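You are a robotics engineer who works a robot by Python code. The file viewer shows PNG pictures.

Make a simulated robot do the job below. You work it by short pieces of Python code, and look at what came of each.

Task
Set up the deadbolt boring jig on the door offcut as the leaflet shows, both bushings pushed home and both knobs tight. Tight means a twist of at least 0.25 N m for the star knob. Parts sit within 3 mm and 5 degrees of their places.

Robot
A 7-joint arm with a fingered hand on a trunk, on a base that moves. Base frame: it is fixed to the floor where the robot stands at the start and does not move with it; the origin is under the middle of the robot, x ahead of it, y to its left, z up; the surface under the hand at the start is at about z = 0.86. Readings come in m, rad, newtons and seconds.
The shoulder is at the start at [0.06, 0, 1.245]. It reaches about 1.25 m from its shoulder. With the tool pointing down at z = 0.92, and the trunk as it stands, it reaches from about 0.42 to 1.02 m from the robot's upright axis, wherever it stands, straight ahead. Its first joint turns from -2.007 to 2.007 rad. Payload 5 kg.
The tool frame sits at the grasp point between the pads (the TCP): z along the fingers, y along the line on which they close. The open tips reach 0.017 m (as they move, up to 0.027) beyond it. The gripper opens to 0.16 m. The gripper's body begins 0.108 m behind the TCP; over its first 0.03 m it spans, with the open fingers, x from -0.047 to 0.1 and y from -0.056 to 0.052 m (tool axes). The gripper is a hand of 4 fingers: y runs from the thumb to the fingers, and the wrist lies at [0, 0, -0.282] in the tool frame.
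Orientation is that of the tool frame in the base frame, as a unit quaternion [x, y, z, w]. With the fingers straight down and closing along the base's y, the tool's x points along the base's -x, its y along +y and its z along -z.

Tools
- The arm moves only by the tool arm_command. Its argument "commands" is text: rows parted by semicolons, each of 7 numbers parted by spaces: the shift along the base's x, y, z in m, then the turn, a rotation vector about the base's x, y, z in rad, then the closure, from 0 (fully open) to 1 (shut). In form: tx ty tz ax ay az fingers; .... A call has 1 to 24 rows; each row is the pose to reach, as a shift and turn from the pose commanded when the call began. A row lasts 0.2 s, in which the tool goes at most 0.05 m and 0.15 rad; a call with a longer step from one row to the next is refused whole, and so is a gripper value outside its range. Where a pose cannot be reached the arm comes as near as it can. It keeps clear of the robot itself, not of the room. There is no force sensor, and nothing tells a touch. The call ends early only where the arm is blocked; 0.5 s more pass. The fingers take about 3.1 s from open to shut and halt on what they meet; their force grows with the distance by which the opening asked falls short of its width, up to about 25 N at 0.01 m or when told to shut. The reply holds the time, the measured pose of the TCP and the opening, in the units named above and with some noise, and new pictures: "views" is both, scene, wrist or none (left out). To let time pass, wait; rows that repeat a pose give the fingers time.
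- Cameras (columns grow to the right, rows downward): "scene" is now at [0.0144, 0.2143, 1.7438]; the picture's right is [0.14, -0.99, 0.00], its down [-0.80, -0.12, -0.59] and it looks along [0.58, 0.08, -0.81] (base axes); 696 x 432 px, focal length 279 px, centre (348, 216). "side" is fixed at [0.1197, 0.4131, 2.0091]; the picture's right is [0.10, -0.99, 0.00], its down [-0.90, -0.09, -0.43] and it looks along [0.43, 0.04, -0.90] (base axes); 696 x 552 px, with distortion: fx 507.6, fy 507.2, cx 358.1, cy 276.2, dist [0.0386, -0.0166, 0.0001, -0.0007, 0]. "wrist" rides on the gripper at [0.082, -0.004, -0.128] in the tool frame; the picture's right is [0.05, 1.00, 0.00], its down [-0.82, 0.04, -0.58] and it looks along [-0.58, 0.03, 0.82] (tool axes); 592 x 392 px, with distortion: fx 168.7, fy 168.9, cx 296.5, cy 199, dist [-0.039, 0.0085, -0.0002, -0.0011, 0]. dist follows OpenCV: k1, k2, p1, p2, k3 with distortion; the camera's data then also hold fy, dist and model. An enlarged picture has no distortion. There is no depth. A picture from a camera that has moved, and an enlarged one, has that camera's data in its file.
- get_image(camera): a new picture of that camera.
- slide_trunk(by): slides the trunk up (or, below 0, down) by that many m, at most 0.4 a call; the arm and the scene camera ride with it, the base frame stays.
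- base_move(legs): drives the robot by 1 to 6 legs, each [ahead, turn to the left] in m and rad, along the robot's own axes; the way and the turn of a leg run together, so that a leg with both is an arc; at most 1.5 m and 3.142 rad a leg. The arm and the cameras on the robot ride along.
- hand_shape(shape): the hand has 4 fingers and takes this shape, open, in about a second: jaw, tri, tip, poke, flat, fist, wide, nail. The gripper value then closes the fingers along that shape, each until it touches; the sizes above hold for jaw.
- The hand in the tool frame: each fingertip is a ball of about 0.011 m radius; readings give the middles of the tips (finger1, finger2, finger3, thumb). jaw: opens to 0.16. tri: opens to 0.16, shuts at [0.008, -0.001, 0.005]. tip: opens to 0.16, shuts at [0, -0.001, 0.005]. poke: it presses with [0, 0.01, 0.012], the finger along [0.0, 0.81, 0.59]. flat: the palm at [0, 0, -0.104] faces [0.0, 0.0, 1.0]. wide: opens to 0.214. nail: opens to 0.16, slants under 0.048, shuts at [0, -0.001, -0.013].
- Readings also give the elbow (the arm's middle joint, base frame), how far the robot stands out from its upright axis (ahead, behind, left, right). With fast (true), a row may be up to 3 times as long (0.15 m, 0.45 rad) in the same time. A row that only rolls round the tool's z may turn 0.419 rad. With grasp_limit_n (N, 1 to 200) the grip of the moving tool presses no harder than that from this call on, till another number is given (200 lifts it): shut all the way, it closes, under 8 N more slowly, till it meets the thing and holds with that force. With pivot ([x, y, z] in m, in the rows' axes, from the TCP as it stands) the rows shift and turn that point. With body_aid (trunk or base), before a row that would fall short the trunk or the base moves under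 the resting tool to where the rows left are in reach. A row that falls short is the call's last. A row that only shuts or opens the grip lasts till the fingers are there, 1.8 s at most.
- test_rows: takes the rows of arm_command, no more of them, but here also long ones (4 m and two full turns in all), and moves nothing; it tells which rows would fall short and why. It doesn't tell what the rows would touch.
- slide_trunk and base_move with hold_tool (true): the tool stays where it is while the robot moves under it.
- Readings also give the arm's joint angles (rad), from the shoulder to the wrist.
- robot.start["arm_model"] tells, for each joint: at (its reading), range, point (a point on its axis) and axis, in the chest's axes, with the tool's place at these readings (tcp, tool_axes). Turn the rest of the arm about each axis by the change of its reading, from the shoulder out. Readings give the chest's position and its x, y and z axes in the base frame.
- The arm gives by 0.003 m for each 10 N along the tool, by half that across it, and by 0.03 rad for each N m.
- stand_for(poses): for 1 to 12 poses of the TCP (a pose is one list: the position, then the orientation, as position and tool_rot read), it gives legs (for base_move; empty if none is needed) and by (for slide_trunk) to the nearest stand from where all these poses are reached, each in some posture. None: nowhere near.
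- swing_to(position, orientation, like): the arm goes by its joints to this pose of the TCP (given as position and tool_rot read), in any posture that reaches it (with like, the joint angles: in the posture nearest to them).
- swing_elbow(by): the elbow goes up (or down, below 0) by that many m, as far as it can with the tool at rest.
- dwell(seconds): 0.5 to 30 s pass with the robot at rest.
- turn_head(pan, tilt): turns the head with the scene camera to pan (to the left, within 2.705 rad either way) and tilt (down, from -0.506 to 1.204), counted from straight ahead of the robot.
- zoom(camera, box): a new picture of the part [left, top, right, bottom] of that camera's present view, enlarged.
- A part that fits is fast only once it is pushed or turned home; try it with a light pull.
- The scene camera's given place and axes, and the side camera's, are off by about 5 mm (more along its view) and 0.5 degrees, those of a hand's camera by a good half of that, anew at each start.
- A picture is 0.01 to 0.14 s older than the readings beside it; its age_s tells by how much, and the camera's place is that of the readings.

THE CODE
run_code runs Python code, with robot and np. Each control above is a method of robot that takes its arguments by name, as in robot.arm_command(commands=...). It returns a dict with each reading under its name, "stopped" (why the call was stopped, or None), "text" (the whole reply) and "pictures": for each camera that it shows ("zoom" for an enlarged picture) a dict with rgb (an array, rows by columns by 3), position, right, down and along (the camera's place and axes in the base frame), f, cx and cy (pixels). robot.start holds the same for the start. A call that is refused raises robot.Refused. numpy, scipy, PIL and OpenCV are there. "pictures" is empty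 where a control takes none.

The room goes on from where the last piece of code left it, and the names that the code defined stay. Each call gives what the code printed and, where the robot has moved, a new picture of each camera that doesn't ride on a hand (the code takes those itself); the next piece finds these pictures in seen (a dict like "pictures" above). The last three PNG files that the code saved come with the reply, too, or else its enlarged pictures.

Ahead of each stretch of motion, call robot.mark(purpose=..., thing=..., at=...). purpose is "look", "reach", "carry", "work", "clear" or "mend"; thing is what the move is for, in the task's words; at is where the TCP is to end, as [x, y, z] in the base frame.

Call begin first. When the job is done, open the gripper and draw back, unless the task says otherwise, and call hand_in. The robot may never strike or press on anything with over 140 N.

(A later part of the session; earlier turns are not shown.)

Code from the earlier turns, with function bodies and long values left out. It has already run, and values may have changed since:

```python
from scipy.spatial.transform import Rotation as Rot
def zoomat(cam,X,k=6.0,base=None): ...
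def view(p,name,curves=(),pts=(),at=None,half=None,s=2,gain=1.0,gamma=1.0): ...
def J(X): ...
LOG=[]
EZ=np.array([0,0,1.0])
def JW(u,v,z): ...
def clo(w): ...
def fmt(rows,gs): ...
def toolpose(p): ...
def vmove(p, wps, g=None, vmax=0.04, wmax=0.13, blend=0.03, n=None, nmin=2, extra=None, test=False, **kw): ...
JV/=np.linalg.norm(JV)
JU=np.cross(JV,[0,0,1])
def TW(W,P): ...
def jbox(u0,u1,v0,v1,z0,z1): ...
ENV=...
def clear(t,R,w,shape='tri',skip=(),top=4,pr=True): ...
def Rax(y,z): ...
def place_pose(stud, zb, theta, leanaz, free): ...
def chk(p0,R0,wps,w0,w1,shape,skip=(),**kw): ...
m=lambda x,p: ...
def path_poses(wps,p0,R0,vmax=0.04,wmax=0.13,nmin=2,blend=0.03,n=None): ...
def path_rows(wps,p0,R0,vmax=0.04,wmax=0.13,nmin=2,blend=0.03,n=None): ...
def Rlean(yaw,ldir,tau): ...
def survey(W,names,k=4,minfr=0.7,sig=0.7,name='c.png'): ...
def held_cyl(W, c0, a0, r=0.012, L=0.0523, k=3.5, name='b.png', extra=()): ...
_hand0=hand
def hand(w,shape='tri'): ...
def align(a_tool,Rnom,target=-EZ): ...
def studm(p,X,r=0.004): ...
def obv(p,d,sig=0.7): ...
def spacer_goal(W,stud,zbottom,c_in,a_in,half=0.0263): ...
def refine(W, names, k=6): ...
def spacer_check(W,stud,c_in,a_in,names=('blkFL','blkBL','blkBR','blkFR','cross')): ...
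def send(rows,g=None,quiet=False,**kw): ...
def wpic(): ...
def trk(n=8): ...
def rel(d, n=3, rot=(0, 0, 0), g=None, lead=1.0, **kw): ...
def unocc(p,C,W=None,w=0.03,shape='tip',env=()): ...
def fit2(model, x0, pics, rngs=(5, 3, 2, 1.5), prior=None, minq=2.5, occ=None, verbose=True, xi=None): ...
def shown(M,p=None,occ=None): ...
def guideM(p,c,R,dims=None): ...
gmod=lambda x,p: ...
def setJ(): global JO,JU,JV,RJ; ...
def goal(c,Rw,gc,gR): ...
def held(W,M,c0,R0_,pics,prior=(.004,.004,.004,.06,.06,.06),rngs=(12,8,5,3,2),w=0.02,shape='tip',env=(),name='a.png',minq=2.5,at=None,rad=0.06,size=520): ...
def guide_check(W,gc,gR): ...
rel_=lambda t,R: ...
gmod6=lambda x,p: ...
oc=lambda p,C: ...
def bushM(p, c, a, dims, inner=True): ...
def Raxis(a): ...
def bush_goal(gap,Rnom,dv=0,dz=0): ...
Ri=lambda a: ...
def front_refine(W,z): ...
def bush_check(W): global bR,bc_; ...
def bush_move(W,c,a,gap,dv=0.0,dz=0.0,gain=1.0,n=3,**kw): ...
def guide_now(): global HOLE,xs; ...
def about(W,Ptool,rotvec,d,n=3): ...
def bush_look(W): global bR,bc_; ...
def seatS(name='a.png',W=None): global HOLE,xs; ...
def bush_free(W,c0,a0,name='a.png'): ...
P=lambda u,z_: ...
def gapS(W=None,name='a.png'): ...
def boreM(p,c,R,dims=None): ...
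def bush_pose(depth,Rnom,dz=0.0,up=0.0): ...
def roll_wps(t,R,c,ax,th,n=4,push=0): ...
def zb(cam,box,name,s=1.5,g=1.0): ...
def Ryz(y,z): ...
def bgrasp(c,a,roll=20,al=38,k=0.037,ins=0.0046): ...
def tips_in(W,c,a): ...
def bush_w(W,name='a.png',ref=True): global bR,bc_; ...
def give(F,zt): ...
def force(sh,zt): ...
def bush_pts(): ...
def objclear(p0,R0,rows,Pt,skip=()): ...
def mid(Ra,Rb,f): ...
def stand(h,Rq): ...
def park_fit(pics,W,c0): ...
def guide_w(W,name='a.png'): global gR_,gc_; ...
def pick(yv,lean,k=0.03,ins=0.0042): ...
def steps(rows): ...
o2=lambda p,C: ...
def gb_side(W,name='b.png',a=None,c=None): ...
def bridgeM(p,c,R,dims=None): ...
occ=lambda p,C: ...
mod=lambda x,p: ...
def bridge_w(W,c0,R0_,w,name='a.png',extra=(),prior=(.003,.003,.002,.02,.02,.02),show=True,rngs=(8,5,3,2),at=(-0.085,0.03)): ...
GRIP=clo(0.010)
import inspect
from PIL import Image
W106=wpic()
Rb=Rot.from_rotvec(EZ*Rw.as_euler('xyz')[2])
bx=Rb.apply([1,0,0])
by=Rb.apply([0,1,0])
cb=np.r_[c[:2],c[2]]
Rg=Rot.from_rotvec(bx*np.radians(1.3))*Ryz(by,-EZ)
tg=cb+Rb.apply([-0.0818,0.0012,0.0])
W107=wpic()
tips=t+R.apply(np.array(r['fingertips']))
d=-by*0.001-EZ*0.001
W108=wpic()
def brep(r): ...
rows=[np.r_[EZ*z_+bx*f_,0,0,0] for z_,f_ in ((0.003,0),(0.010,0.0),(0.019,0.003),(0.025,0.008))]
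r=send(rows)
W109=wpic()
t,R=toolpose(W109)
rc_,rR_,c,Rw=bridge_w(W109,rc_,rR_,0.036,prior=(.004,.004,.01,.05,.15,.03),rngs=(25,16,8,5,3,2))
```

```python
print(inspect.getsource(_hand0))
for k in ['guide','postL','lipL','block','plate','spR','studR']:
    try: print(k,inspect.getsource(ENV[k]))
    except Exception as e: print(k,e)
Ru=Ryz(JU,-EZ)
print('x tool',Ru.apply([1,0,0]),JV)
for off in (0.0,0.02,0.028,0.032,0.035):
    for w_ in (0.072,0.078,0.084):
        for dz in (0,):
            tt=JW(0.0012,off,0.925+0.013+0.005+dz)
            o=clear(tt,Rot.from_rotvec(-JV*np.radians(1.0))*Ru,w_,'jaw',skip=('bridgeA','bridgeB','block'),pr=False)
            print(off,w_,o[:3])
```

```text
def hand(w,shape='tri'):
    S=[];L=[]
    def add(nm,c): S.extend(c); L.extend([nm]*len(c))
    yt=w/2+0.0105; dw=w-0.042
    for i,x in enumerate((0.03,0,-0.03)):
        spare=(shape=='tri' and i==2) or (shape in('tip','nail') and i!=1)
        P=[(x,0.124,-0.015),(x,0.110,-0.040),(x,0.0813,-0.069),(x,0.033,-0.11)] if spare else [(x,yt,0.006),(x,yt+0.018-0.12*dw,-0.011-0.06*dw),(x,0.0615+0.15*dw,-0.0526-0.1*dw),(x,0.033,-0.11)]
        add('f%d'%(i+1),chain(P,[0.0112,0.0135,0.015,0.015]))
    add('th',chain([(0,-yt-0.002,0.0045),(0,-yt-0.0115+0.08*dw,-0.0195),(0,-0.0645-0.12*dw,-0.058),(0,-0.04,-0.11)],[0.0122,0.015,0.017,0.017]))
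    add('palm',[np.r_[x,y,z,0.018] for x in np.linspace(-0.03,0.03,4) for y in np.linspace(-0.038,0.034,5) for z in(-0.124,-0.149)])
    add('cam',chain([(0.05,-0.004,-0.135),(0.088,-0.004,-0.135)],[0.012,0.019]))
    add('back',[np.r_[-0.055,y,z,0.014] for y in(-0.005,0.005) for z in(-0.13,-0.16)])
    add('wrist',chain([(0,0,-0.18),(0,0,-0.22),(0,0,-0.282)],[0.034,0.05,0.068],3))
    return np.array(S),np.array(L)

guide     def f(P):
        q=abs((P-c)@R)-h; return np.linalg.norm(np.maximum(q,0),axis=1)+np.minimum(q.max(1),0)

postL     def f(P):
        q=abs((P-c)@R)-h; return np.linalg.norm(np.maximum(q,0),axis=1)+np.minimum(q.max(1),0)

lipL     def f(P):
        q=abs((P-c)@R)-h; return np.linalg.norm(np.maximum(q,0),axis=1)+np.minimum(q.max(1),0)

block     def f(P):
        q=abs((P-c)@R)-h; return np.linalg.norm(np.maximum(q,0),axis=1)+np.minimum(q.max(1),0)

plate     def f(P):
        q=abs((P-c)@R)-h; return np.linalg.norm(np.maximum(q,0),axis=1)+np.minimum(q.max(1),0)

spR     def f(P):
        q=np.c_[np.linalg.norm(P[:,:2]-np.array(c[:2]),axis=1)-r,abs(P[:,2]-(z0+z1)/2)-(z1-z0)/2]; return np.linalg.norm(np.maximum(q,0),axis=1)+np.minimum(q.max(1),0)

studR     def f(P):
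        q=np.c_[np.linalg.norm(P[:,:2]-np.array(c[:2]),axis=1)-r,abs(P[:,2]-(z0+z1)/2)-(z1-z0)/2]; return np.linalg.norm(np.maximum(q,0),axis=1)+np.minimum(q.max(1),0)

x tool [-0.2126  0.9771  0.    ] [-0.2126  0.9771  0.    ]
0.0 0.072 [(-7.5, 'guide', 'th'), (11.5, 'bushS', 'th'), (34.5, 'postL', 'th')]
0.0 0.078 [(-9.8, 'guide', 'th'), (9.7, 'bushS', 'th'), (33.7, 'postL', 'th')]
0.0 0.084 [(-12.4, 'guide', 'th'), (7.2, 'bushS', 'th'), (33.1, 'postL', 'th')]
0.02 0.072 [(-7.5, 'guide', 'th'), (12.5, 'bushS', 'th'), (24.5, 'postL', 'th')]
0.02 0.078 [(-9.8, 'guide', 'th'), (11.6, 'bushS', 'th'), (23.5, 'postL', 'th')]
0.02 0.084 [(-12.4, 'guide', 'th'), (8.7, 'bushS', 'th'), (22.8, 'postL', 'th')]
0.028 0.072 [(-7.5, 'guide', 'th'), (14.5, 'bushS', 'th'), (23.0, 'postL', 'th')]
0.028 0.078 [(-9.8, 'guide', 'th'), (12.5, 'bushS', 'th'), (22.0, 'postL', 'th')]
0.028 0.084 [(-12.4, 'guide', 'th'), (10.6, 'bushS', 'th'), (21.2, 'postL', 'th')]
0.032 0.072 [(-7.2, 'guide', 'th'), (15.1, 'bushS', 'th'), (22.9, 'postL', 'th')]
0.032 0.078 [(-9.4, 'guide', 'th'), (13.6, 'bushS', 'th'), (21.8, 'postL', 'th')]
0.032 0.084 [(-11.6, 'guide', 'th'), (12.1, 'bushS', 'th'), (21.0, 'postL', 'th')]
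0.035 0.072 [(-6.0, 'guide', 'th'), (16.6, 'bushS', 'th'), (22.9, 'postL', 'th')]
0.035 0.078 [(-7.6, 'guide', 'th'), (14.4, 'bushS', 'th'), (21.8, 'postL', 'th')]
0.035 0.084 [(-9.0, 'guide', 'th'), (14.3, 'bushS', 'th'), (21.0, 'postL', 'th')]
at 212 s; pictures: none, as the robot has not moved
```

```python
for r_ in LOG:
    if r_.get('shape') in('tip','tri'):
        print(r_['t'],r_['shape'],r_['opening'],np.round(np.array(r_['fingertips'])*1000,0).astype(int).tolist())
z=zoomat('side',JW(-0.03,0,0.93),5); view(z,'a.png',s=1.8,gamma=0.8)
```

```text
3.6 tri 0.052 [[30, 36, 6], [0, 36, 6], [-30, 125, -15], [0, -39, 4]]
5.3 tri 0.0427 [[29, 26, 1], [0, 31, 6], [-30, 124, -15], [0, -33, 5]]
6.7 tri 0.0419 [[30, 32, 6], [0, 31, 6], [-30, 124, -15], [0, -33, 5]]
10.7 tip 0.0457 [[30, 124, -14], [0, 33, 7], [-30, 123, -14], [0, -36, 4]]
16.2 tip 0.0456 [[30, 124, -14], [0, 33, 7], [-30, 123, -14], [0, -36, 4]]
17.8 tip 0.0407 [[30, 121, -12], [0, 30, 6], [-30, 124, -15], [-1, -34, 4]]
19.1 tip 0.0257 [[30, 107, -1], [0, 16, 3], [-30, 104, 0], [0, -24, 2]]
20.5 tip 0.0231 [[29, 95, 5], [0, 17, 5], [-30, 93, 5], [0, -24, 2]]
24.4 tip 0.0208 [[30, 93, 5], [0, 17, 5], [-30, 93, 5], [0, -23, 5]]
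25.6 tip 0.0208 [[30, 95, 5], [0, 17, 5], [-30, 93, 5], [0, -23, 5]]
26.9 tip 0.0208 [[30, 95, 5], [0, 17, 5], [-30, 93, 5], [0, -23, 5]]
28.9 tip 0.0188 [[30, 95, 5], [0, 13, 4], [-30, 95, 4], [0, -22, 4]]
30.5 tip 0.047 [[30, 124, -16], [0, 34, 7], [-30, 123, -14], [0, -37, 4]]
34.0 tip 0.0463 [[31, 124, -15], [0, 34, 7], [-30, 125, -15], [0, -36, 4]]
35.6 tip 0.0399 [[29, 124, -16], [0, 30, 6], [-30, 123, -13], [0, -32, 4]]
37.8 tip 0.0185 [[30, 110, -3], [-1, 19, 6], [-30, 108, -1], [-1, -21, 4]]
43.0 tip 0.0184 [[30, 101, 1], [-1, 19, 6], [-30, 103, 2], [-1, -21, 4]]
43.9 tip 0.0184 [[30, 101, 1], [-1, 19, 6], [-30, 103, 2], [-1, -21, 4]]
45.2 tip 0.0184 [[30, 101, 1], [-1, 19, 6], [-30, 103, 2], [-1, -21, 4]]
46.8 tip 0.0184 [[31, 95, 4], [0, 19, 6], [-30, 103, 2], [0, -22, 3]]
48.5 tip 0.0431 [[31, 125, -15], [0, 31, 6], [-30, 120, -12], [0, -34, 4]]
52.0 tip 0.0386 [[30, 123, -13], [0, 30, 7], [-30, 125, -15], [0, -32, 4]]
53.4 tip 0.0332 [[30, 122, -12], [0, 27, 6], [-30, 125, -15], [-1, -29, 4]]
55.3 tip 0.0116 [[30, 112, -4], [0, 15, 6], [-29, 112, -5], [0, -18, 4]]
59.5 tip 0.0115 [[30, 95, 4], [0, 15, 6], [-30, 99, 4], [0, -18, 4]]
60.6 tip 0.0115 [[30, 95, 4], [0, 15, 6], [-30, 99, 4], [0, -18, 4]]
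61.9 tip 0.0114 [[30, 95, 4], [0, 15, 6], [-30, 99, 4], [0, -18, 4]]
63.0 tip 0.0114 [[30, 95, 4], [0, 15, 6], [-30, 99, 4], [0, -18, 4]]
64.8 tip 0.0362 [[30, 120, -11], [0, 29, 7], [-30, 125, -15], [0, -31, 4]]
69.0 tip 0.0608 [[30, 125, -14], [0, 41, 6], [-30, 125, -15], [1, -42, 4]]
70.4 tip 0.0543 [[29, 124, -16], [0, 37, 6], [-30, 122, -12], [0, -42, 5]]
72.0 tip 0.0342 [[30, 111, -4], [1, 26, 7], [-30, 108, -2], [0, -28, 3]]
73.0 tip 0.0338 [[29, 98, 4], [1, 26, 7], [-30, 97, 4], [0, -28, 4]]
78.2 tip 0.0338 [[30, 94, 4], [1, 26, 7], [-30, 97, 4], [0, -28, 4]]
79.1 tip 0.0338 [[30, 94, 4], [1, 26, 7], [-30, 97, 4], [0, -28, 4]]
80.3 tip 0.0339 [[30, 94, 4], [0, 26, 5], [-30, 97, 4], [0, -28, 4]]
81.1 tip 0.0339 [[30, 94, 4], [0, 26, 5], [-30, 97, 4], [0, -28, 4]]
81.8 tip 0.0339 [[30, 94, 4], [0, 26, 5], [-30, 97, 4], [0, -28, 3]]
83.3 tip 0.0338 [[30, 94, 4], [0, 26, 5], [-30, 97, 4], [0, -28, 4]]
84.4 tip 0.0338 [[30, 94, 4], [0, 26, 5], [-30, 97, 4], [0, -28, 4]]
85.8 tip 0.0338 [[30, 94, 4], [0, 26, 5], [-30, 97, 4], [0, -28, 4]]
87.9 tip 0.0535 [[30, 123, -15], [0, 37, 6], [-30, 123, -14], [0, -39, 4]]
89.3 tip 0.0516 [[30, 126, -16], [0, 37, 8], [-30, 124, -13], [0, -39, 4]]
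91.5 tip 0.007 [[30, 126, -16], [0, 12, 4], [-30, 114, -7], [0, -16, 4]]
92.7 tip 0.0074 [[30, 126, -16], [0, 12, 4], [-30, 114, -7], [0, -16, 4]]
94.8 tip 0.0475 [[30, 126, -16], [0, 35, 7], [-30, 114, -7], [0, -37, 4]]
96.6 tip 0.0284 [[30, 113, -5], [-1, 23, 6], [-30, 112, -4], [0, -26, 4]]
98.5 tip 0.0237 [[31, 106, -1], [0, 21, 6], [-30, 107, -1], [0, -24, 4]]
100.9 tip 0.0479 [[29, 124, -14], [1, 34, 6], [-30, 124, -14], [-1, -37, 4]]
102.5 tip 0.0366 [[30, 106, 0], [0, 25, 4], [-30, 101, 0], [0, -29, 3]]
104.3 tip 0.0363 [[31, 94, 4], [0, 25, 4], [-30, 94, 5], [0, -29, 3]]
105.7 tip 0.0363 [[31, 94, 4], [0, 25, 4], [-30, 94, 5], [0, -29, 3]]
107.8 tip 0.0359 [[31, 94, 4], [0, 23, 4], [-30, 94, 5], [0, -31, 4]]
108.6 tip 0.0358 [[31, 94, 4], [0, 23, 4], [-30, 94, 5], [0, -31, 4]]
109.5 tip 0.0358 [[31, 94, 4], [0, 23, 4], [-30, 94, 5], [0, -31, 4]]
111.3 tip 0.0498 [[30, 124, -13], [0, 33, 7], [-30, 125, -14], [0, -39, 4]]
114.7 tip 0.0085 [[30, 120, -10], [1, 15, 6], [-30, 122, -13], [0, -17, 4]]
115.8 tip 0.0085 [[31, 123, -14], [0, 14, 5], [-30, 121, -12], [-1, -18, 5]]
117.0 tip 0.0097 [[31, 123, -14], [0, 12, 5], [-30, 121, -12], [0, -18, 4]]
118.3 tip 0.0091 [[31, 123, -14], [0, 18, 7], [-30, 121, -12], [0, -17, 4]]
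120.0 tip 0.0511 [[31, 123, -14], [0, 36, 6], [-30, 121, -12], [-1, -39, 4]]
121.2 tip 0.0471 [[30, 123, -12], [-1, 34, 6], [-30, 118, -8], [0, -36, 4]]
122.7 tip 0.0288 [[30, 112, -4], [0, 22, 5], [-30, 111, -3], [1, -26, 3]]
124.7 tip 0.0171 [[29, 121, -11], [0, 20, 6], [-30, 125, -14], [0, -21, 4]]
126.8 tip 0.0498 [[30, 124, -14], [-1, 36, 6], [-30, 124, -15], [0, -38, 4]]
127.7 tip 0.0453 [[30, 125, -15], [0, 33, 6], [-30, 120, -10], [0, -36, 5]]
129.3 tip 0.0365 [[31, 107, -2], [0, 28, 7], [-30, 107, -2], [0, -28, 3]]
130.6 tip 0.035 [[30, 93, 5], [1, 28, 7], [-30, 93, 5], [0, -28, 3]]
132.0 tip 0.033 [[30, 96, 5], [1, 28, 7], [-30, 93, 6], [0, -28, 3]]
133.8 tip 0.0328 [[30, 94, 6], [1, 28, 7], [-30, 93, 6], [0, -28, 3]]
134.3 tip 0.0328 [[30, 94, 6], [1, 28, 7], [-30, 93, 6], [0, -28, 3]]
135.2 tip 0.0328 [[30, 94, 6], [1, 28, 7], [-30, 93, 6], [0, -28, 3]]
136.1 tip 0.0328 [[30, 94, 6], [1, 28, 7], [-30, 93, 6], [0, -28, 3]]
136.8 tip 0.033 [[30, 94, 6], [1, 28, 7], [-30, 93, 6], [0, -26, 3]]
137.5 tip 0.0334 [[30, 94, 6], [1, 28, 7], [-30, 93, 6], [0, -26, 3]]
138.3 tip 0.0334 [[30, 94, 6], [1, 28, 7], [-30, 93, 6], [0, -26, 3]]
139.6 tip 0.0343 [[30, 102, 1], [0, 28, 7], [-30, 100, 1], [0, -29, 4]]
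140.3 tip 0.0341 [[31, 109, -3], [0, 28, 7], [-30, 108, -4], [0, -29, 4]]
144.6 tip 0.0334 [[30, 94, 5], [0, 27, 6], [-30, 94, 5], [0, -28, 3]]
146.9 tip 0.053 [[30, 120, -11], [0, 37, 7], [-30, 124, -14], [0, -37, 4]]
150.0 tip 0.0342 [[30, 122, -13], [0, 28, 7], [-31, 124, -13], [0, -31, 5]]
152.6 tip 0.0116 [[29, 99, 3], [-1, 15, 6], [-29, 102, 3], [0, -17, 4]]
156.8 tip 0.0116 [[30, 95, 5], [-1, 15, 6], [-30, 102, 2], [0, -17, 4]]
157.7 tip 0.0116 [[30, 95, 5], [-1, 15, 6], [-30, 102, 2], [0, -17, 4]]
158.9 tip 0.0116 [[30, 95, 5], [-1, 15, 6], [-30, 102, 2], [0, -17, 4]]
160.1 tip 0.0116 [[30, 95, 5], [-1, 15, 6], [-30, 102, 2], [0, -17, 4]]
162.4 tip 0.0349 [[30, 123, -12], [0, 28, 8], [-30, 123, -14], [0, -30, 4]]
167.6 tip 0.0527 [[29, 124, -14], [1, 38, 7], [-30, 124, -15], [0, -39, 4]]
168.9 tip 0.0498 [[30, 124, -15], [0, 36, 6], [-30, 122, -12], [0, -38, 4]]
170.8 tip 0.0347 [[30, 101, 2], [0, 27, 5], [-29, 108, -1], [0, -29, 3]]
174.7 tip 0.0341 [[30, 96, 4], [0, 27, 5], [-30, 102, 2], [0, -29, 3]]
175.7 tip 0.0341 [[30, 96, 4], [0, 27, 5], [-30, 102, 2], [0, -29, 3]]
177.0 tip 0.0347 [[30, 96, 4], [0, 27, 5], [-30, 102, 2], [0, -28, 3]]
177.9 tip 0.0345 [[30, 96, 4], [0, 25, 6], [-30, 102, 2], [0, -28, 3]]
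178.9 tip 0.0348 [[30, 96, 4], [0, 27, 6], [-30, 102, 2], [0, -27, 3]]
181.0 tip 0.0477 [[30, 123, -13], [0, 34, 6], [-30, 122, -12], [0, -34, 4]]
183.4 tip 0.0231 [[29, 119, -10], [0, 19, 6], [-30, 121, -11], [0, -23, 3]]
184.9 tip 0.0275 [[31, 120, -11], [0, 24, 7], [-30, 125, -14], [0, -26, 4]]
186.1 tip 0.0228 [[30, 104, 1], [0, 18, 4], [-30, 106, 0], [0, -19, 1]]
187.9 tip 0.0206 [[30, 125, -15], [0, 20, 6], [-30, 123, -14], [1, -21, 4]]
at 212 s; pictures: a.png
```

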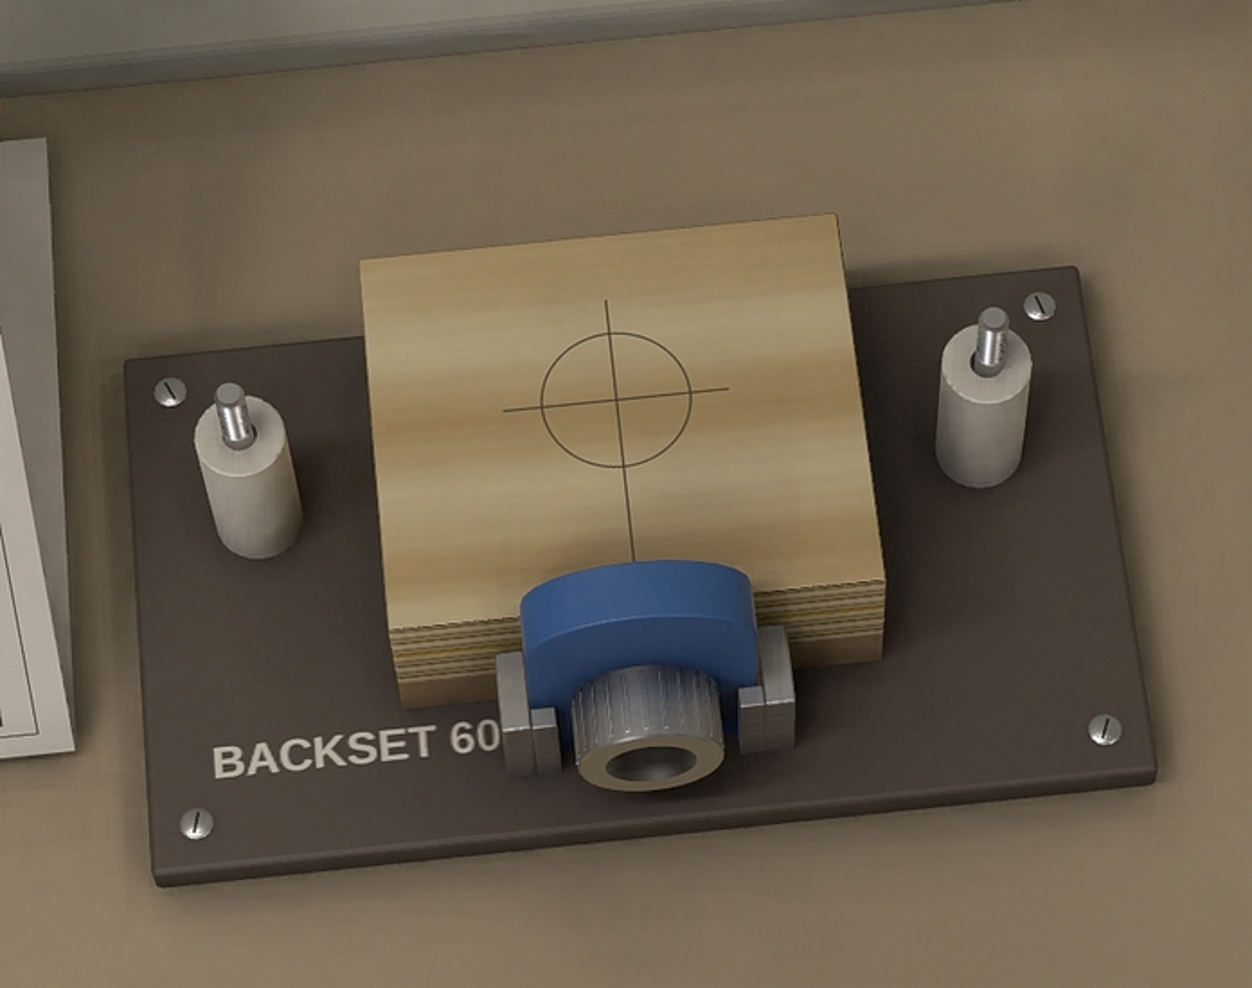

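```python
YU=np.arctan2(JU[1],JU[0])
F0=c+Rw.apply([0.12,0,-0.012]); yaw0=np.arctan2(*Rw.apply([1,0,0])[[1,0]])
print('far end',J(F0),np.degrees(yaw0-YU))
Ry0=Rot.from_rotvec(EZ*yaw0); tl=Ry0.inv().apply(t-F0); Rl=Ry0.inv()*R; print(tl)
F1=JW(-0.088,-0.353,F0[2]); yaw1=YU-np.pi/2
def sm(s): s=np.clip(s,0,1); return s*s*(3-2*s)
N=15; poses=[]
tt=np.arange(1,N+1,dtype=float); ra=2.5; vv=1/(N-ra); S_=np.where(tt<ra,vv*tt**2/(2*ra),np.where(tt>N-ra,1-vv*(N-tt)**2/(2*ra),vv*(tt-ra/2)))
for s in S_:
    Ry=Rot.from_rotvec(EZ*(yaw0+(yaw1-yaw0)*s)); F=F0+(F1-F0)*sm((s-0.1)/0.75)
    poses.append((F+Ry.apply(tl+EZ*0.003*sm(s*1.5)),Ry*Rot.from_rotvec([0,np.radians(2.0)*sm(s*1.5),0])*Rl))
    print(np.round(J(poses[-1][0]),3),'mid',np.round(J(F+Ry.apply([-0.12,0,0]))[:2],3),clear(*poses[-1],0.036,'jaw',skip=('bridgeA','bridgeB'),pr=False)[:2])
rows=[np.r_[p_-t,(R_*R.inv()).as_rotvec()] for p_,R_ in poses]; print(steps(rows))
print(robot.test_rows(commands=fmt(rows,[GRIP]*N))['text'])
```

```text
far end [-0.0326 -0.398   0.8605] -2.867095651450107
[-0.1996  0.0013  0.0365]
[-0.232 -0.382  0.897] mid [-0.152 -0.389] [(22.7, 'table', 'f3'), (41.4, 'table', 'f2')]
[-0.23  -0.367  0.897] mid [-0.151 -0.38 ] [(21.7, 'table', 'f3'), (38.5, 'table', 'f2')]
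[-0.226 -0.344  0.897] mid [-0.149 -0.366] [(20.7, 'table', 'f3'), (33.1, 'table', 'f2')]
[-0.221 -0.319  0.898] mid [-0.148 -0.35 ] [(21.0, 'table', 'f3'), (28.5, 'table', 'f2')]
[-0.216 -0.292  0.898] mid [-0.147 -0.332] [(21.3, 'table', 'f3'), (25.0, 'table', 'f2')]
[-0.211 -0.266  0.899] mid [-0.147 -0.313] [(21.6, 'table', 'f3'), (22.9, 'table', 'f2')]
[-0.204 -0.24   0.899] mid [-0.146 -0.295] [(22.0, 'table', 'f3'), (22.8, 'table', 'f2')]
[-0.195 -0.216  0.9  ] mid [-0.145 -0.278] [(22.2, 'table', 'f3'), (23.2, 'table', 'f2')]
[-0.184 -0.195  0.9  ] mid [-0.141 -0.263] [(22.4, 'table', 'f3'), (23.4, 'table', 'f2')]
[-0.169 -0.178  0.9  ] mid [-0.135 -0.25 ] [(22.4, 'table', 'f3'), (23.5, 'table', 'f2')]
[-0.151 -0.165  0.9  ] mid [-0.126 -0.241] [(22.4, 'table', 'f3'), (22.5, 'table', 'th')]
[-0.129 -0.158  0.9  ] mid [-0.113 -0.236] [(14.2, 'plate', 'f1'), (18.1, 'plate', 'f2')]
[-0.106 -0.154  0.9  ] mid [-0.1   -0.234] [(12.5, 'plate', 'f1'), (17.9, 'plate', 'f2')]
[-0.092 -0.153  0.9  ] mid [-0.091 -0.233] [(12.5, 'plate', 'f1'), (18.7, 'plate', 'f2')]
[-0.087 -0.153  0.9  ] mid [-0.088 -0.233] [(12.5, 'plate', 'f1'), (17.1, 'spR', 'f1')]
(np.float64(0.02718871251160026), 0.12182074708481118)
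every row is in reach
fingertips at the last pose, as now bent (base frame): [[0.614, 0.373, 0.894], [0.62, 0.344, 0.893], [0.627, 0.315, 0.892], [0.564, 0.332, 0.895]]
at 212 s; pictures: scene, side
```

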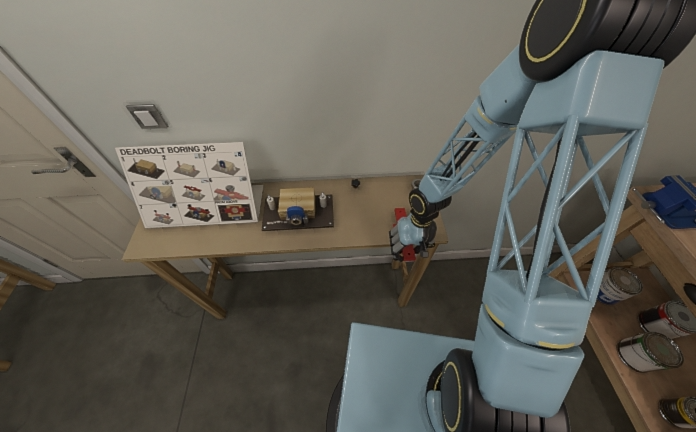

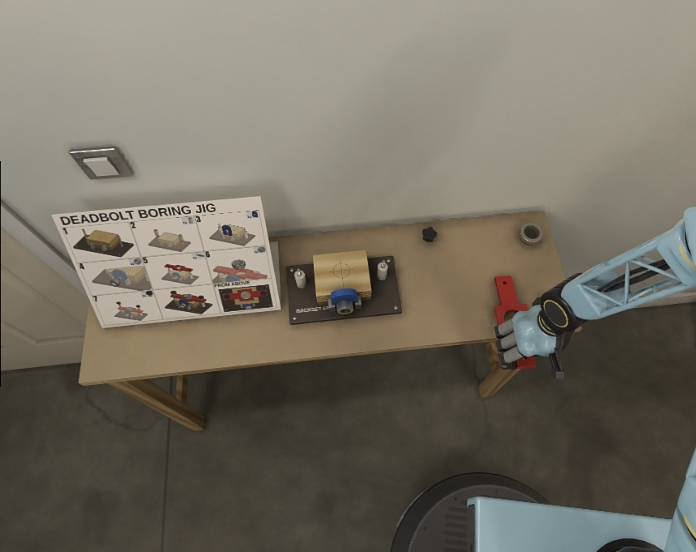

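```python
robot.mark(purpose='mend',thing='bridge',at=[float(x) for x in JW(-0.088,-0.153,0.887)])
r=send(rows)
W110=wpic(); 
try: refine(W110,['blkFR','cross','blkBR'])
except Exception as e: print(e)
t,R=toolpose(W110)
rc_,rR_,c,Rw=bridge_w(W110,rc_,rR_,0.036,prior=(.004,.004,.006,.05,.08,.05),rngs=(25,16,8,5,3,2))
brep(r)
Image.fromarray(W110['rgb']).resize((1480,980),Image.LANCZOS).save('b.png')
```

```text
{'t': 215.5, 'stopped': None, 'position': [0.5919, 0.3381, 0.9002], 'tool_rot': [0.63, 0.776, 0.021, -0.004], 'opening': 0.0362, 'joint angles': [-0.63, 0.766, -0.094, 1.918, 0.211, 0.431, 0.162]}
tips [[0.0308, 0.0289, 0.0055], [0.0005, 0.028, 0.0068], [-0.0302, 0.0278, 0.0064], [-0.0001, -0.0294, 0.0033]] chest [-0.0009, -0.0001, 1.2452]
  wrist blkFR fr 1.00 d mm [-0.06  0.88] 
  wrist blkBR fr 0.86 d mm [-0.24  0.8 ] 
stop 109 [-0.02 -0.88  0.16 -0.28 -0.23  0.22] cost 0.4
fit [-0.0001 -0.0002  0.0015 -0.0181 -0.0062 -0.0001] n [304, 271] med 0.19
bridge [-0.0907 -0.2366  0.8886] [ -0.98   8.18 -77.99] tool [-0.0892 -0.1547  0.8993] [178.5   -2.   102.13]
[[-0.1128  0.0303 -0.0085]
 [-0.0825  0.0294 -0.0066]
 [-0.052   0.0292 -0.0029]
 [-0.082  -0.0281 -0.0055]]
in tool [-0.0822 -0.0015  0.0079] [ 177.51   -6.18 -179.72]
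at 216 s; pictures: scene, side, a.png, b.png
```

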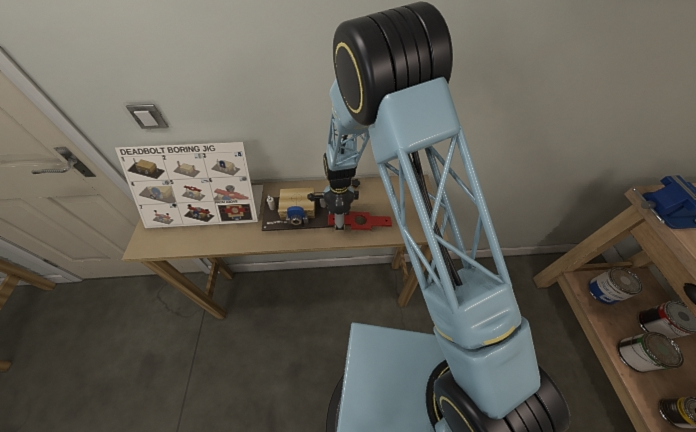

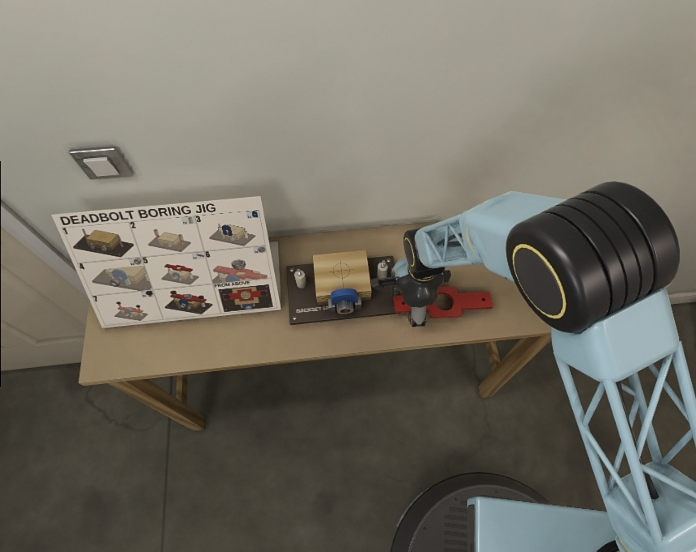

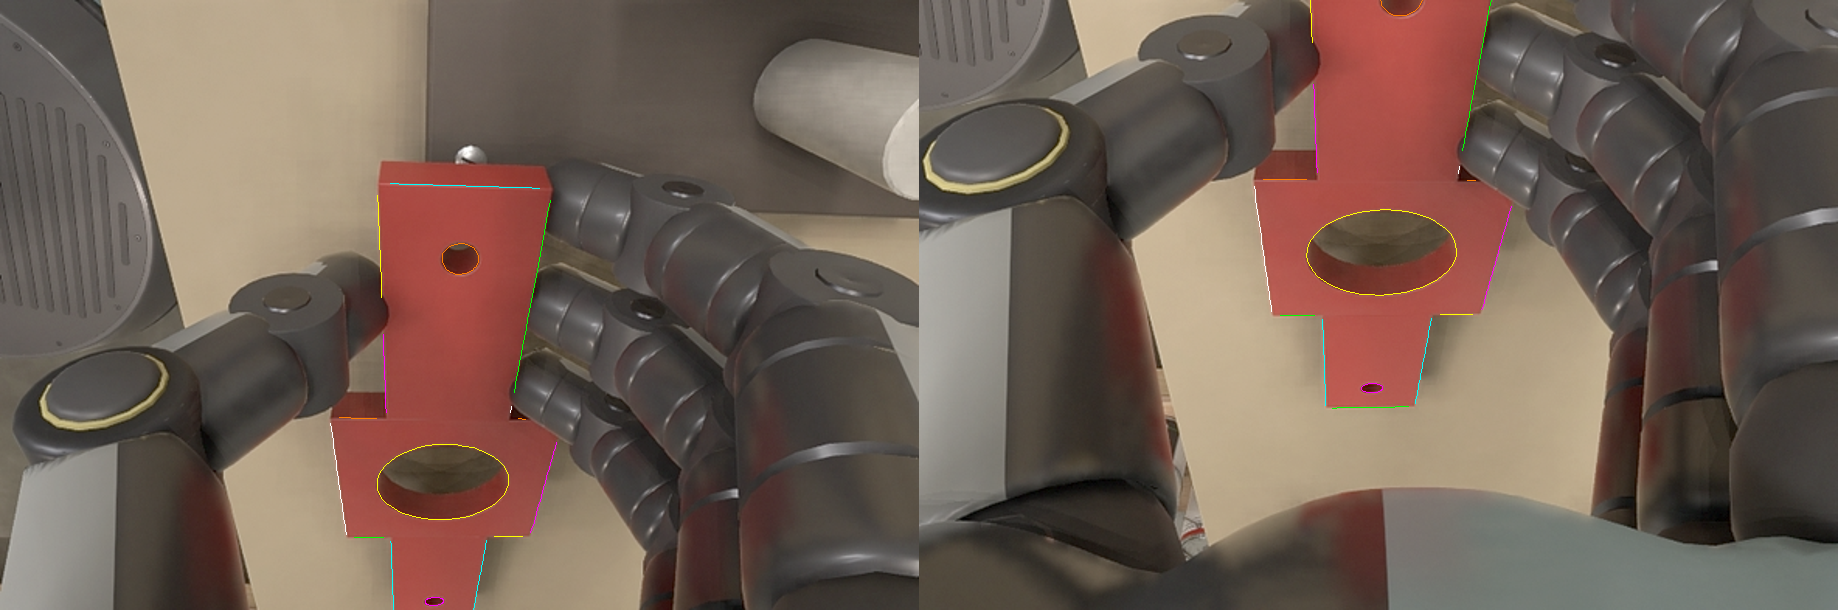

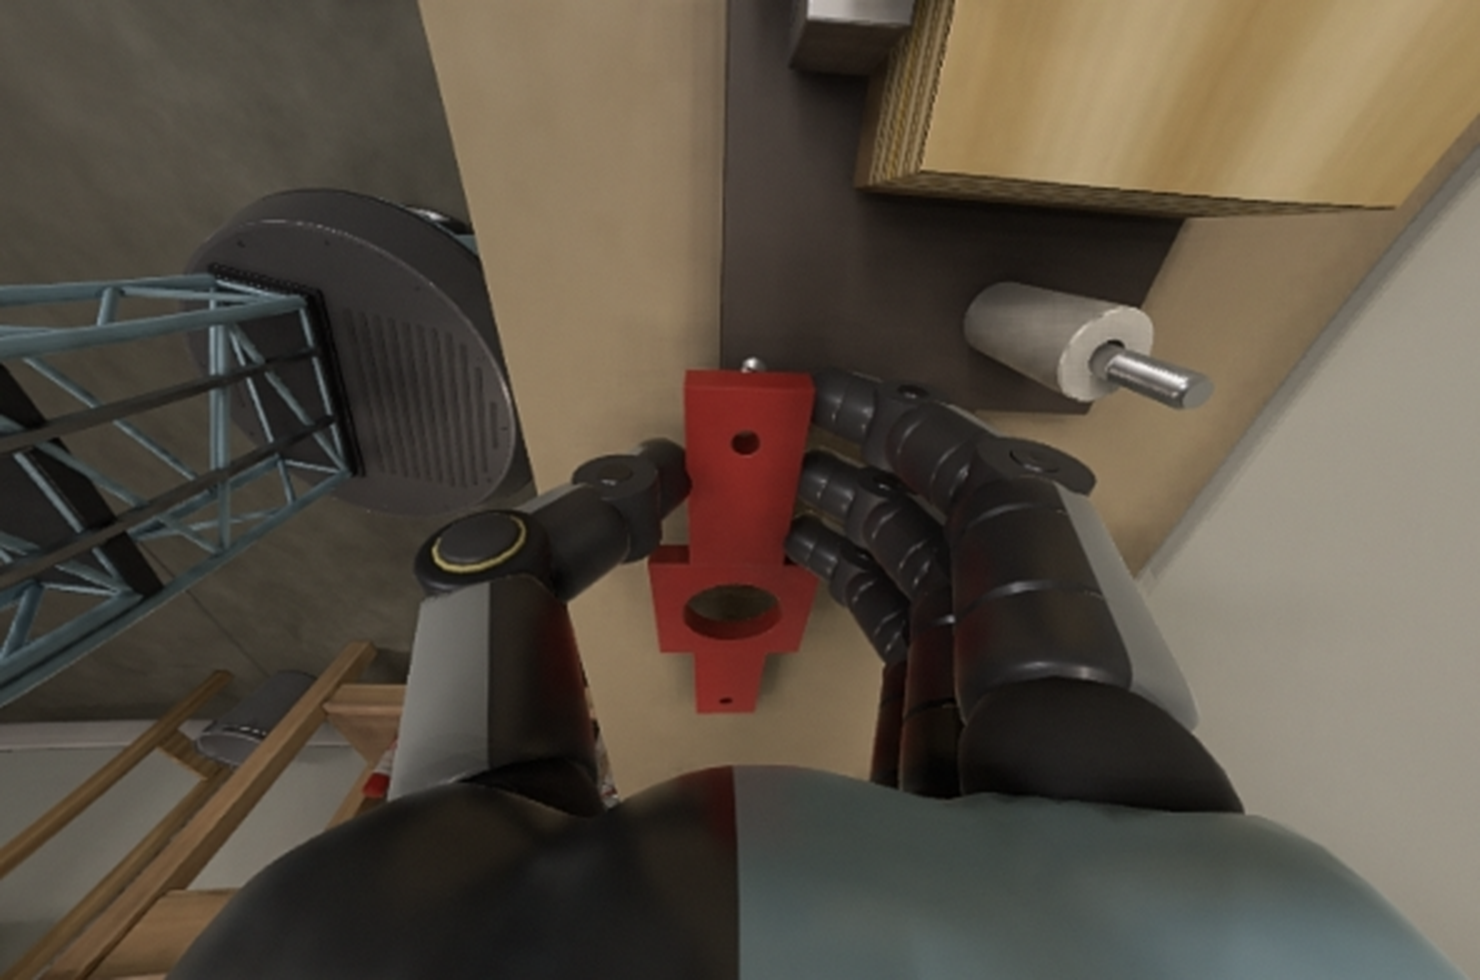

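```python
by=Rot.from_rotvec(EZ*np.arctan2(*Rw.apply([1,0,0])[[1,0]])).apply([0,1,0])
Rg=Rot.from_rotvec(EZ*np.radians(0.5))*Rot.from_rotvec(by*np.radians(5.0))*R
tg=JW(-0.0865,-0.1525,0.8850)
print(clear(tg,Rg,0.05,'jaw',skip=('bridgeA','bridgeB')),) if 0 else clear(tg,Rg,0.052,'jaw',skip=('bridgeA','bridgeB'))
r=vmove(W110,[(tg,Rg)],n=4)
W111=wpic(); refine(W111,['blkFR','blkBR']); t,R=toolpose(W111)
rc_,rR_,c,Rw=bridge_w(W111,R.inv().apply(JW(-0.088,-0.235,0.881)-t),R.inv()*Rot.from_euler('xyz',[0,4.3,-77.8],degrees=True),0.036,prior=(.004,.004,.006,.05,.08,.05),rngs=(25,16,8,5,3,2))
brep(r); print('tips z',np.round((t+R.apply(np.array(r['fingertips'])))[:,2],4))
print('bottom at plate edge',np.round(J(c+Rw.apply([-0.094,0,-0.012])),4),'far',np.round(J(c+Rw.apply([0.12,0,-0.012])),4))
```

```text
[(0.5, 'plate', 'f1'), (5.1, 'table', 'f3'), (7.3, 'table', 'th'), (8.8, 'table', 'f2')]
{'t': 216.6, 'stopped': None, 'position': [0.595, 0.3395, 0.8873], 'tool_rot': [0.626, 0.778, 0.044, -0.035], 'opening': 0.0358, 'joint angles': [-0.518, 0.789, 0.005, 1.92, 0.251, 0.386, 0.077]}
tips [[0.0296, 0.0272, 0.0061], [0.0003, 0.0266, 0.006], [-0.0299, 0.0268, 0.0059], [-0.0002, -0.0295, 0.0036]] chest [-0.0013, -0.0001, 1.2453]
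  wrist blkFR fr 0.98 d mm [-0.05  0.19] 
  wrist blkBR fr 0.70 d mm [0.6 0.3] 
stop 110 [ 0.23 -0.03 -0.51 -0.13  0.24  0.19] cost 0.2
fit [ 0.0001  0.0005 -0.0009  0.0052 -0.001  -0.0026] n [232, 184] med 0.2
bridge [-0.0878 -0.2345  0.8801] [  0.12   4.58 -77.94] tool [-0.0856 -0.1527  0.8856] [178.44  -6.43 102.59]
[[-0.112   0.0289 -0.0056]
 [-0.0827  0.0286 -0.0065]
 [-0.0525  0.0291 -0.0073]
 [-0.0817 -0.0275 -0.0054]]
in tool [-0.0819 -0.0025 -0.0038] [ 178.62    1.87 -179.53]
tips z [0.8836 0.8804 0.8771 0.8812]
bottom at plate edge [-0.0874 -0.1398  0.8757] far [-0.0882 -0.3532  0.8586]
at 217 s; pictures: scene, side, a.png
```

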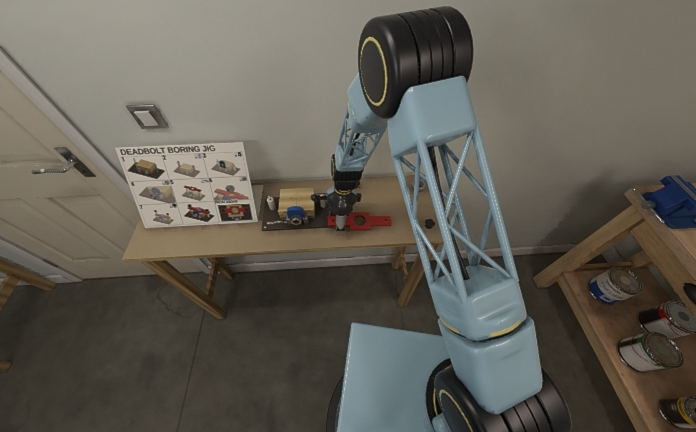

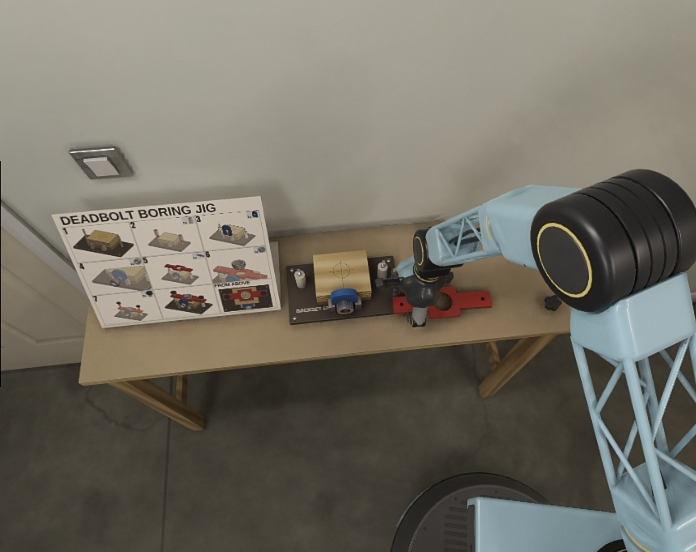

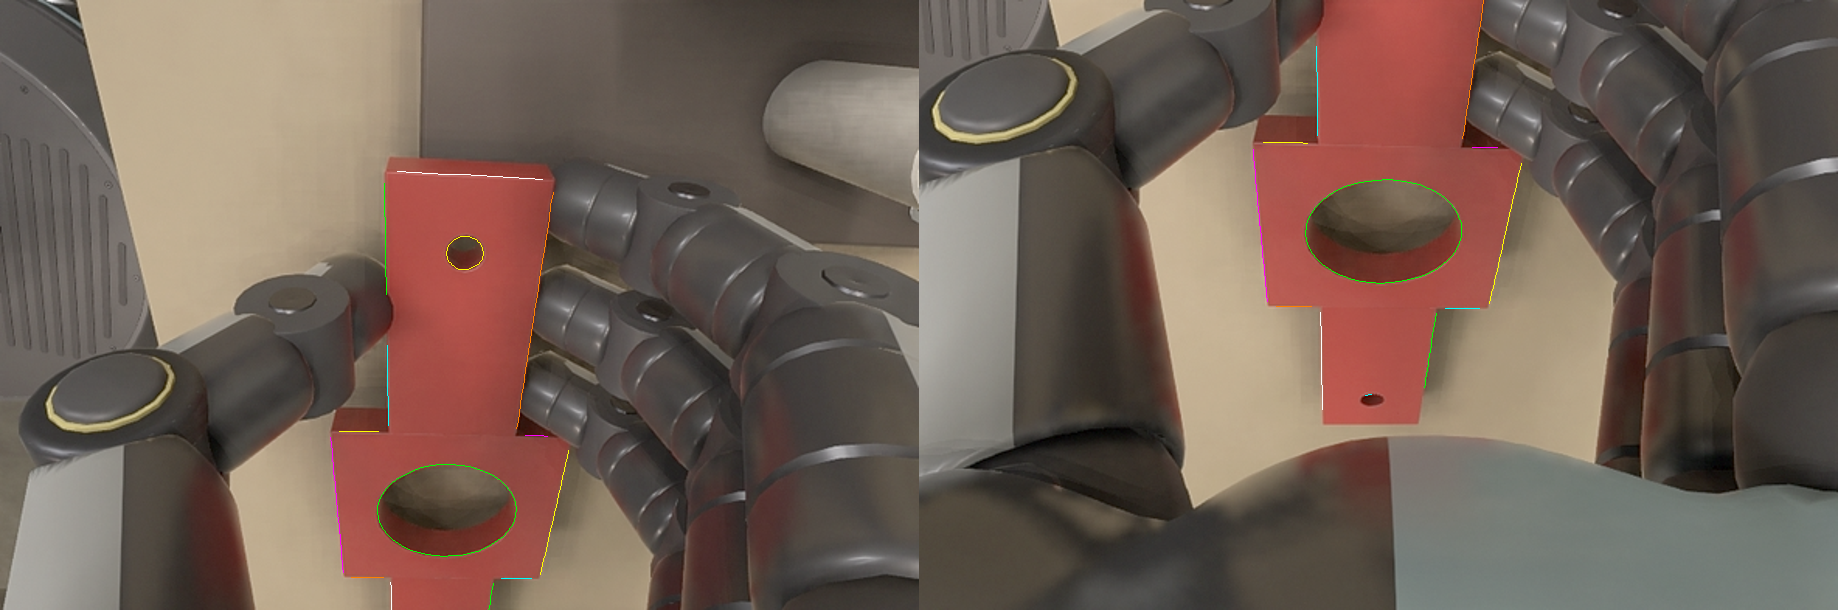

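```python
def rampB(a=0.094,uc=-0.0878):
    sl=np.arctan(0.012/(a+0.12)); Rb=Rot.from_rotvec(EZ*(YU-np.pi/2))*Rot.from_rotvec([0,sl,0])
    return JW(uc,-0.14,0.872)+Rb.apply([a,0,0.012]),Rb
cR,RR=rampB(); cF=JW(0,0,0.925+0.012+0.005); RF=Rot.from_rotvec(EZ*(YU-np.pi/2))
def diag(cb,Rb,sgn,dT=0.005,dF=0.005,lean=0.0):
    # sgn=+1: thumb at (-x,-y), finger at (+x,+y); sgn=-1: thumb (+x,-y), finger (-x,+y)
    T=cb+Rb.apply([-sgn*0.0485,-0.0305,-dT]); F=cb+Rb.apply([sgn*0.0485,0.0305,-dF]); D=np.linalg.norm(F-T)
    Tt=np.array([0,-D/2-0.001,0.004]); Ft=np.array([0,D/2-0.001,0.006])
    Ra=Ryz(F-T,-Rb.apply(EZ)); Rt=Ryz(Ft-Tt,np.array([0,0,1.]))
    Rg=Rot.from_rotvec((F-T)/D*lean)*Ra*Rt.inv(); return T-Rg.apply(Tt),Rg,D-0.023
for sgn in(1,-1):
    for nm,(cb,Rb),dd in(('ramp',(cR,RR),(0.006,0.0035) if sgn==1 else (0.0035,0.006)),('final',(cF,RF),(0.005,0.005))):
        tg,Rg,w_=diag(cb,Rb,sgn,*dd); print(sgn,nm,np.round(J(tg),4),np.round(Rg.as_euler('xyz',degrees=True),1),round(w_,4))
        clear(tg,Rg,w_+0.012,'tip',skip=('bridgeA','bridgeB'),top=7)
        print('  spare',[np.round(Rb.inv().apply(tg+Rg.apply(q)-cb),3) for q in([0.03,0.094,0.005],[-0.03,0.094,0.005],[0.03,0.107,-0.001],[-0.03,0.107,-0.001])])
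        print('  ',robot.test_rows(commands=fmt([np.r_[tg-t,(Rg*R.inv()).as_rotvec()]],[0.4]))['text'][:120])
        if nm=='final':
            S,L=hand(w_,'tip'); S=S[L!='cam']; o=tg+Rg.apply([0.082,-0.004,-0.128]); P=tg+Rg.apply(S[:,:3])-o
            for x_ in(-0.1,0.1):
                D=cb+Rb.apply([x_,0,0])-o; U=D/np.linalg.norm(D); al=P@U; dd_=np.sqrt((P*P).sum(1)-al**2)-S[:,3]
                print('  hole',x_,'sight clearance',round(dd_[(al>0)&(al<np.linalg.norm(D))].min(),4),'dist',round(np.linalg.norm(D),3),'angle',round(np.degrees(np.arccos(-U[2])),1))
```

```text
1 ramp [-0.0874 -0.2352  0.879 ] [-179.5   -1.7   44.4] 0.0916
[(0.1, 'table', 'f3'), (1.3, 'table', 'f2'), (1.9, 'table', 'f1'), (2.8, 'table', 'th'), (40.6, 'plate', 'th'), (88.8, 'studR', 'cam'), (93.2, 'knob1', 'f1')]
  spare [array([ 0.064,  0.076, -0.001]), array([ 0.096,  0.025, -0.001]), array([0.075, 0.083, 0.005]), array([0.107, 0.032, 0.005])]
   every row is in reach
fingertips at the last pose, as now bent (base frame): [[0.651, 0.261, 0.873], [0.63, 0.24, 0.872]
1 final [ 0.0005 -0.0008  0.942 ] [179.    0.   44.4] 0.0916
[(-1.5, 'block', 'th'), (0.2, 'block', 'f2'), (6.4, 'spR', 'f3'), (8.5, 'studR', 'f3'), (15.9, 'block', 'f1'), (19.6, 'block', 'f3'), (22.0, 'guide', 'th')]
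  spare [array([ 0.064,  0.076, -0.003]), array([ 0.096,  0.025, -0.003]), array([0.075, 0.083, 0.003]), array([0.107, 0.032, 0.003])]
   every row is in reach
fingertips at the last pose, as now bent (base frame): [[0.687, 0.509, 0.935], [0.666, 0.488, 0.93
  hole -0.1 sight clearance 0.0321 dist 0.153 angle 33.4
  hole 0.1 sight clearance 0.002 dist 0.207 angle 51.8
-1 ramp [-0.0873 -0.2337  0.879 ] [177.5  -1.7 160.2] 0.0916
[(-1.3, 'plate', 'f1'), (-0.4, 'table', 'th'), (4.5, 'table', 'f2'), (4.8, 'table', 'f3'), (6.6, 'table', 'f1'), (18.1, 'plate', 'f3'), (23.1, 'spR', 'f3')]
  spare [array([-0.096,  0.025, -0.005]), array([-0.064,  0.076, -0.005]), array([-0.107,  0.032,  0.001]), array([-0.075,  0.083,  0.001])]
   every row is in reach
fingertips at the last pose, as now bent (base frame): [[0.592, 0.297, 0.874], [0.62, 0.287, 0.873
-1 final [0.0005 0.0008 0.942 ] [179.    0.  160.1] 0.0916
[(-1.5, 'block', 'th'), (0.2, 'block', 'f2'), (6.6, 'spL', 'f1'), (8.3, 'studL', 'f1'), (15.7, 'block', 'f3'), (19.7, 'block', 'f1'), (22.0, 'guide', 'th')]
  spare [array([-0.096,  0.025, -0.003]), array([-0.064,  0.076, -0.003]), array([-0.107,  0.032,  0.003]), array([-0.075,  0.083,  0.003])]
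   every row is in reach
fingertips at the last pose, as now bent (base frame): [[0.628, 0.544, 0.935], [0.656, 0.534, 0.93
  hole -0.1 sight clearance 0.0161 dist 0.159 angle 36.4
  hole 0.1 sight clearance -0.0037 dist 0.202 angle 50.8
at 217 s; pictures: scene, side
```

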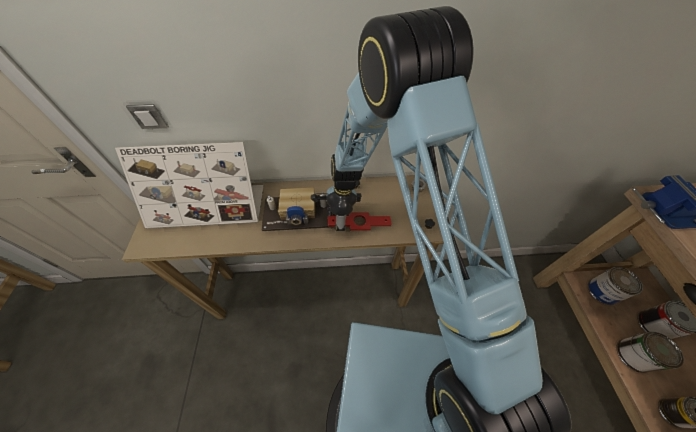

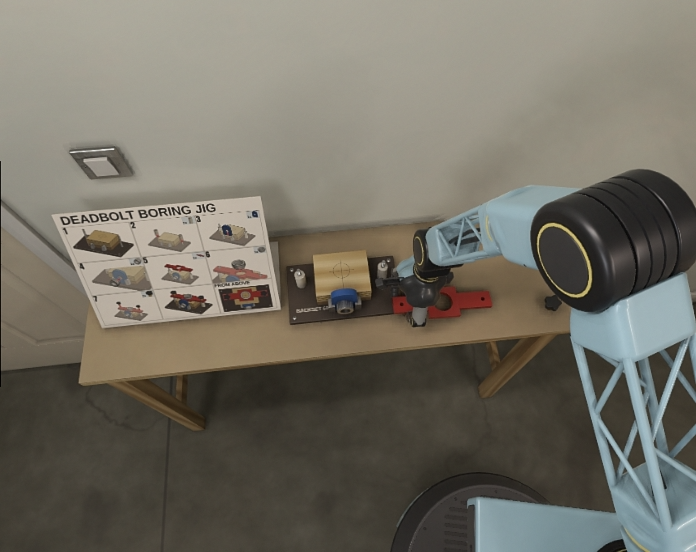

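```python
tg,Rg,w_=diag(cR,RR,1,0.006,0.004,lean=0.0)
for ln in(0.1,-0.1):
    tg,Rg,w_=diag(cR,RR,1,0.006,0.004,lean=ln); print(ln,np.round(RR.inv().apply(tg+Rg.apply([-0.03,0.107,-0.001])-cR),4))
    if RR.inv().apply(tg+Rg.apply([-0.03,0.107,-0.001])-cR)[2]>0.005: LEAN=ln
tg,Rg,w_=diag(cR,RR,1,0.006,0.004,lean=LEAN)
hov=tg+EZ*0.028
wps=[(t+EZ*0.024,R),(t+EZ*0.028+(hov-t)*np.array([.5,.5,0]),mid(R,Rg,0.4)),(hov,Rg)]
rows=chk(t,R,wps,0.052,0.13,'jaw',skip=('bridgeA','bridgeB'),vmax=0.022,wmax=0.125,blend=0.008)
ws=[min(0.15,0.052+0.0103*max(0,i-2)) for i in range(len(rows))]
for r_,w2 in zip(rows,ws):
    tt_,RR_=t+r_[:3],Rot.from_rotvec(r_[3:])*R
    tp=np.array([[0.03,w2/2+0.011,0.006],[0,w2/2+0.011,0.006],[-0.030,w2/2+0.011,0.006],[0,-w2/2-0.013,0.004]])
    print(np.round(J(tt_),3),round(w2,3),np.round(RR.inv().apply(tt_+RR_.apply(tp)-cR)[:,2],3),clear(tt_,RR_,w2,'jaw',skip=('bridgeA','bridgeB','table','plate'),pr=False)[0])
print(steps(rows))
```

```text
0.1 [0.1076 0.0314 0.0017]
-0.1 [0.1066 0.0327 0.0077]
12 rows; least clearance [(6.0, 'plate', 'f1', 0), (10.0, 'spR', 'f1', 1), (19.1, 'spR', 'f1', 2)]
[-0.086 -0.153  0.891] 0.052 [0.004 0.002 0.001 0.002] (13.4, 'spR', 'f1')
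[-0.086 -0.153  0.905] 0.052 [0.019 0.017 0.015 0.017] (15.2, 'spR', 'f1')
[-0.086 -0.162  0.911] 0.052 [0.024 0.022 0.021 0.023] (24.0, 'spR', 'f1')
[-0.086 -0.174  0.912] 0.062 [0.025 0.024 0.023 0.025] (37.2, 'spR', 'f1')
[-0.086 -0.186  0.913] 0.073 [0.026 0.026 0.026 0.027] (54.5, 'spR', 'f1')
[-0.086 -0.196  0.913] 0.083 [0.026 0.027 0.027 0.028] (71.7, 'spR', 'f1')
[-0.086 -0.204  0.912] 0.093 [0.025 0.026 0.027 0.027] (83.5, 'knob1', 'f1')
[-0.087 -0.212  0.911] 0.104 [0.024 0.025 0.027 0.026] (79.9, 'knob1', 'f1')
[-0.087 -0.219  0.909] 0.114 [0.023 0.025 0.027 0.024] (80.8, 'knob1', 'f1')
[-0.087 -0.227  0.908] 0.124 [0.022 0.025 0.027 0.023] (86.1, 'knob1', 'f1')
[-0.087 -0.233  0.907] 0.134 [0.022 0.025 0.028 0.022] (92.5, 'knob1', 'f1')
[-0.087 -0.235  0.907] 0.145 [0.022 0.025 0.028 0.021] (94.9, 'knob1', 'f1')
(np.float64(0.014780181620895455), 0.11636775086108321)
at 217 s; pictures: none, as the robot has not moved
```

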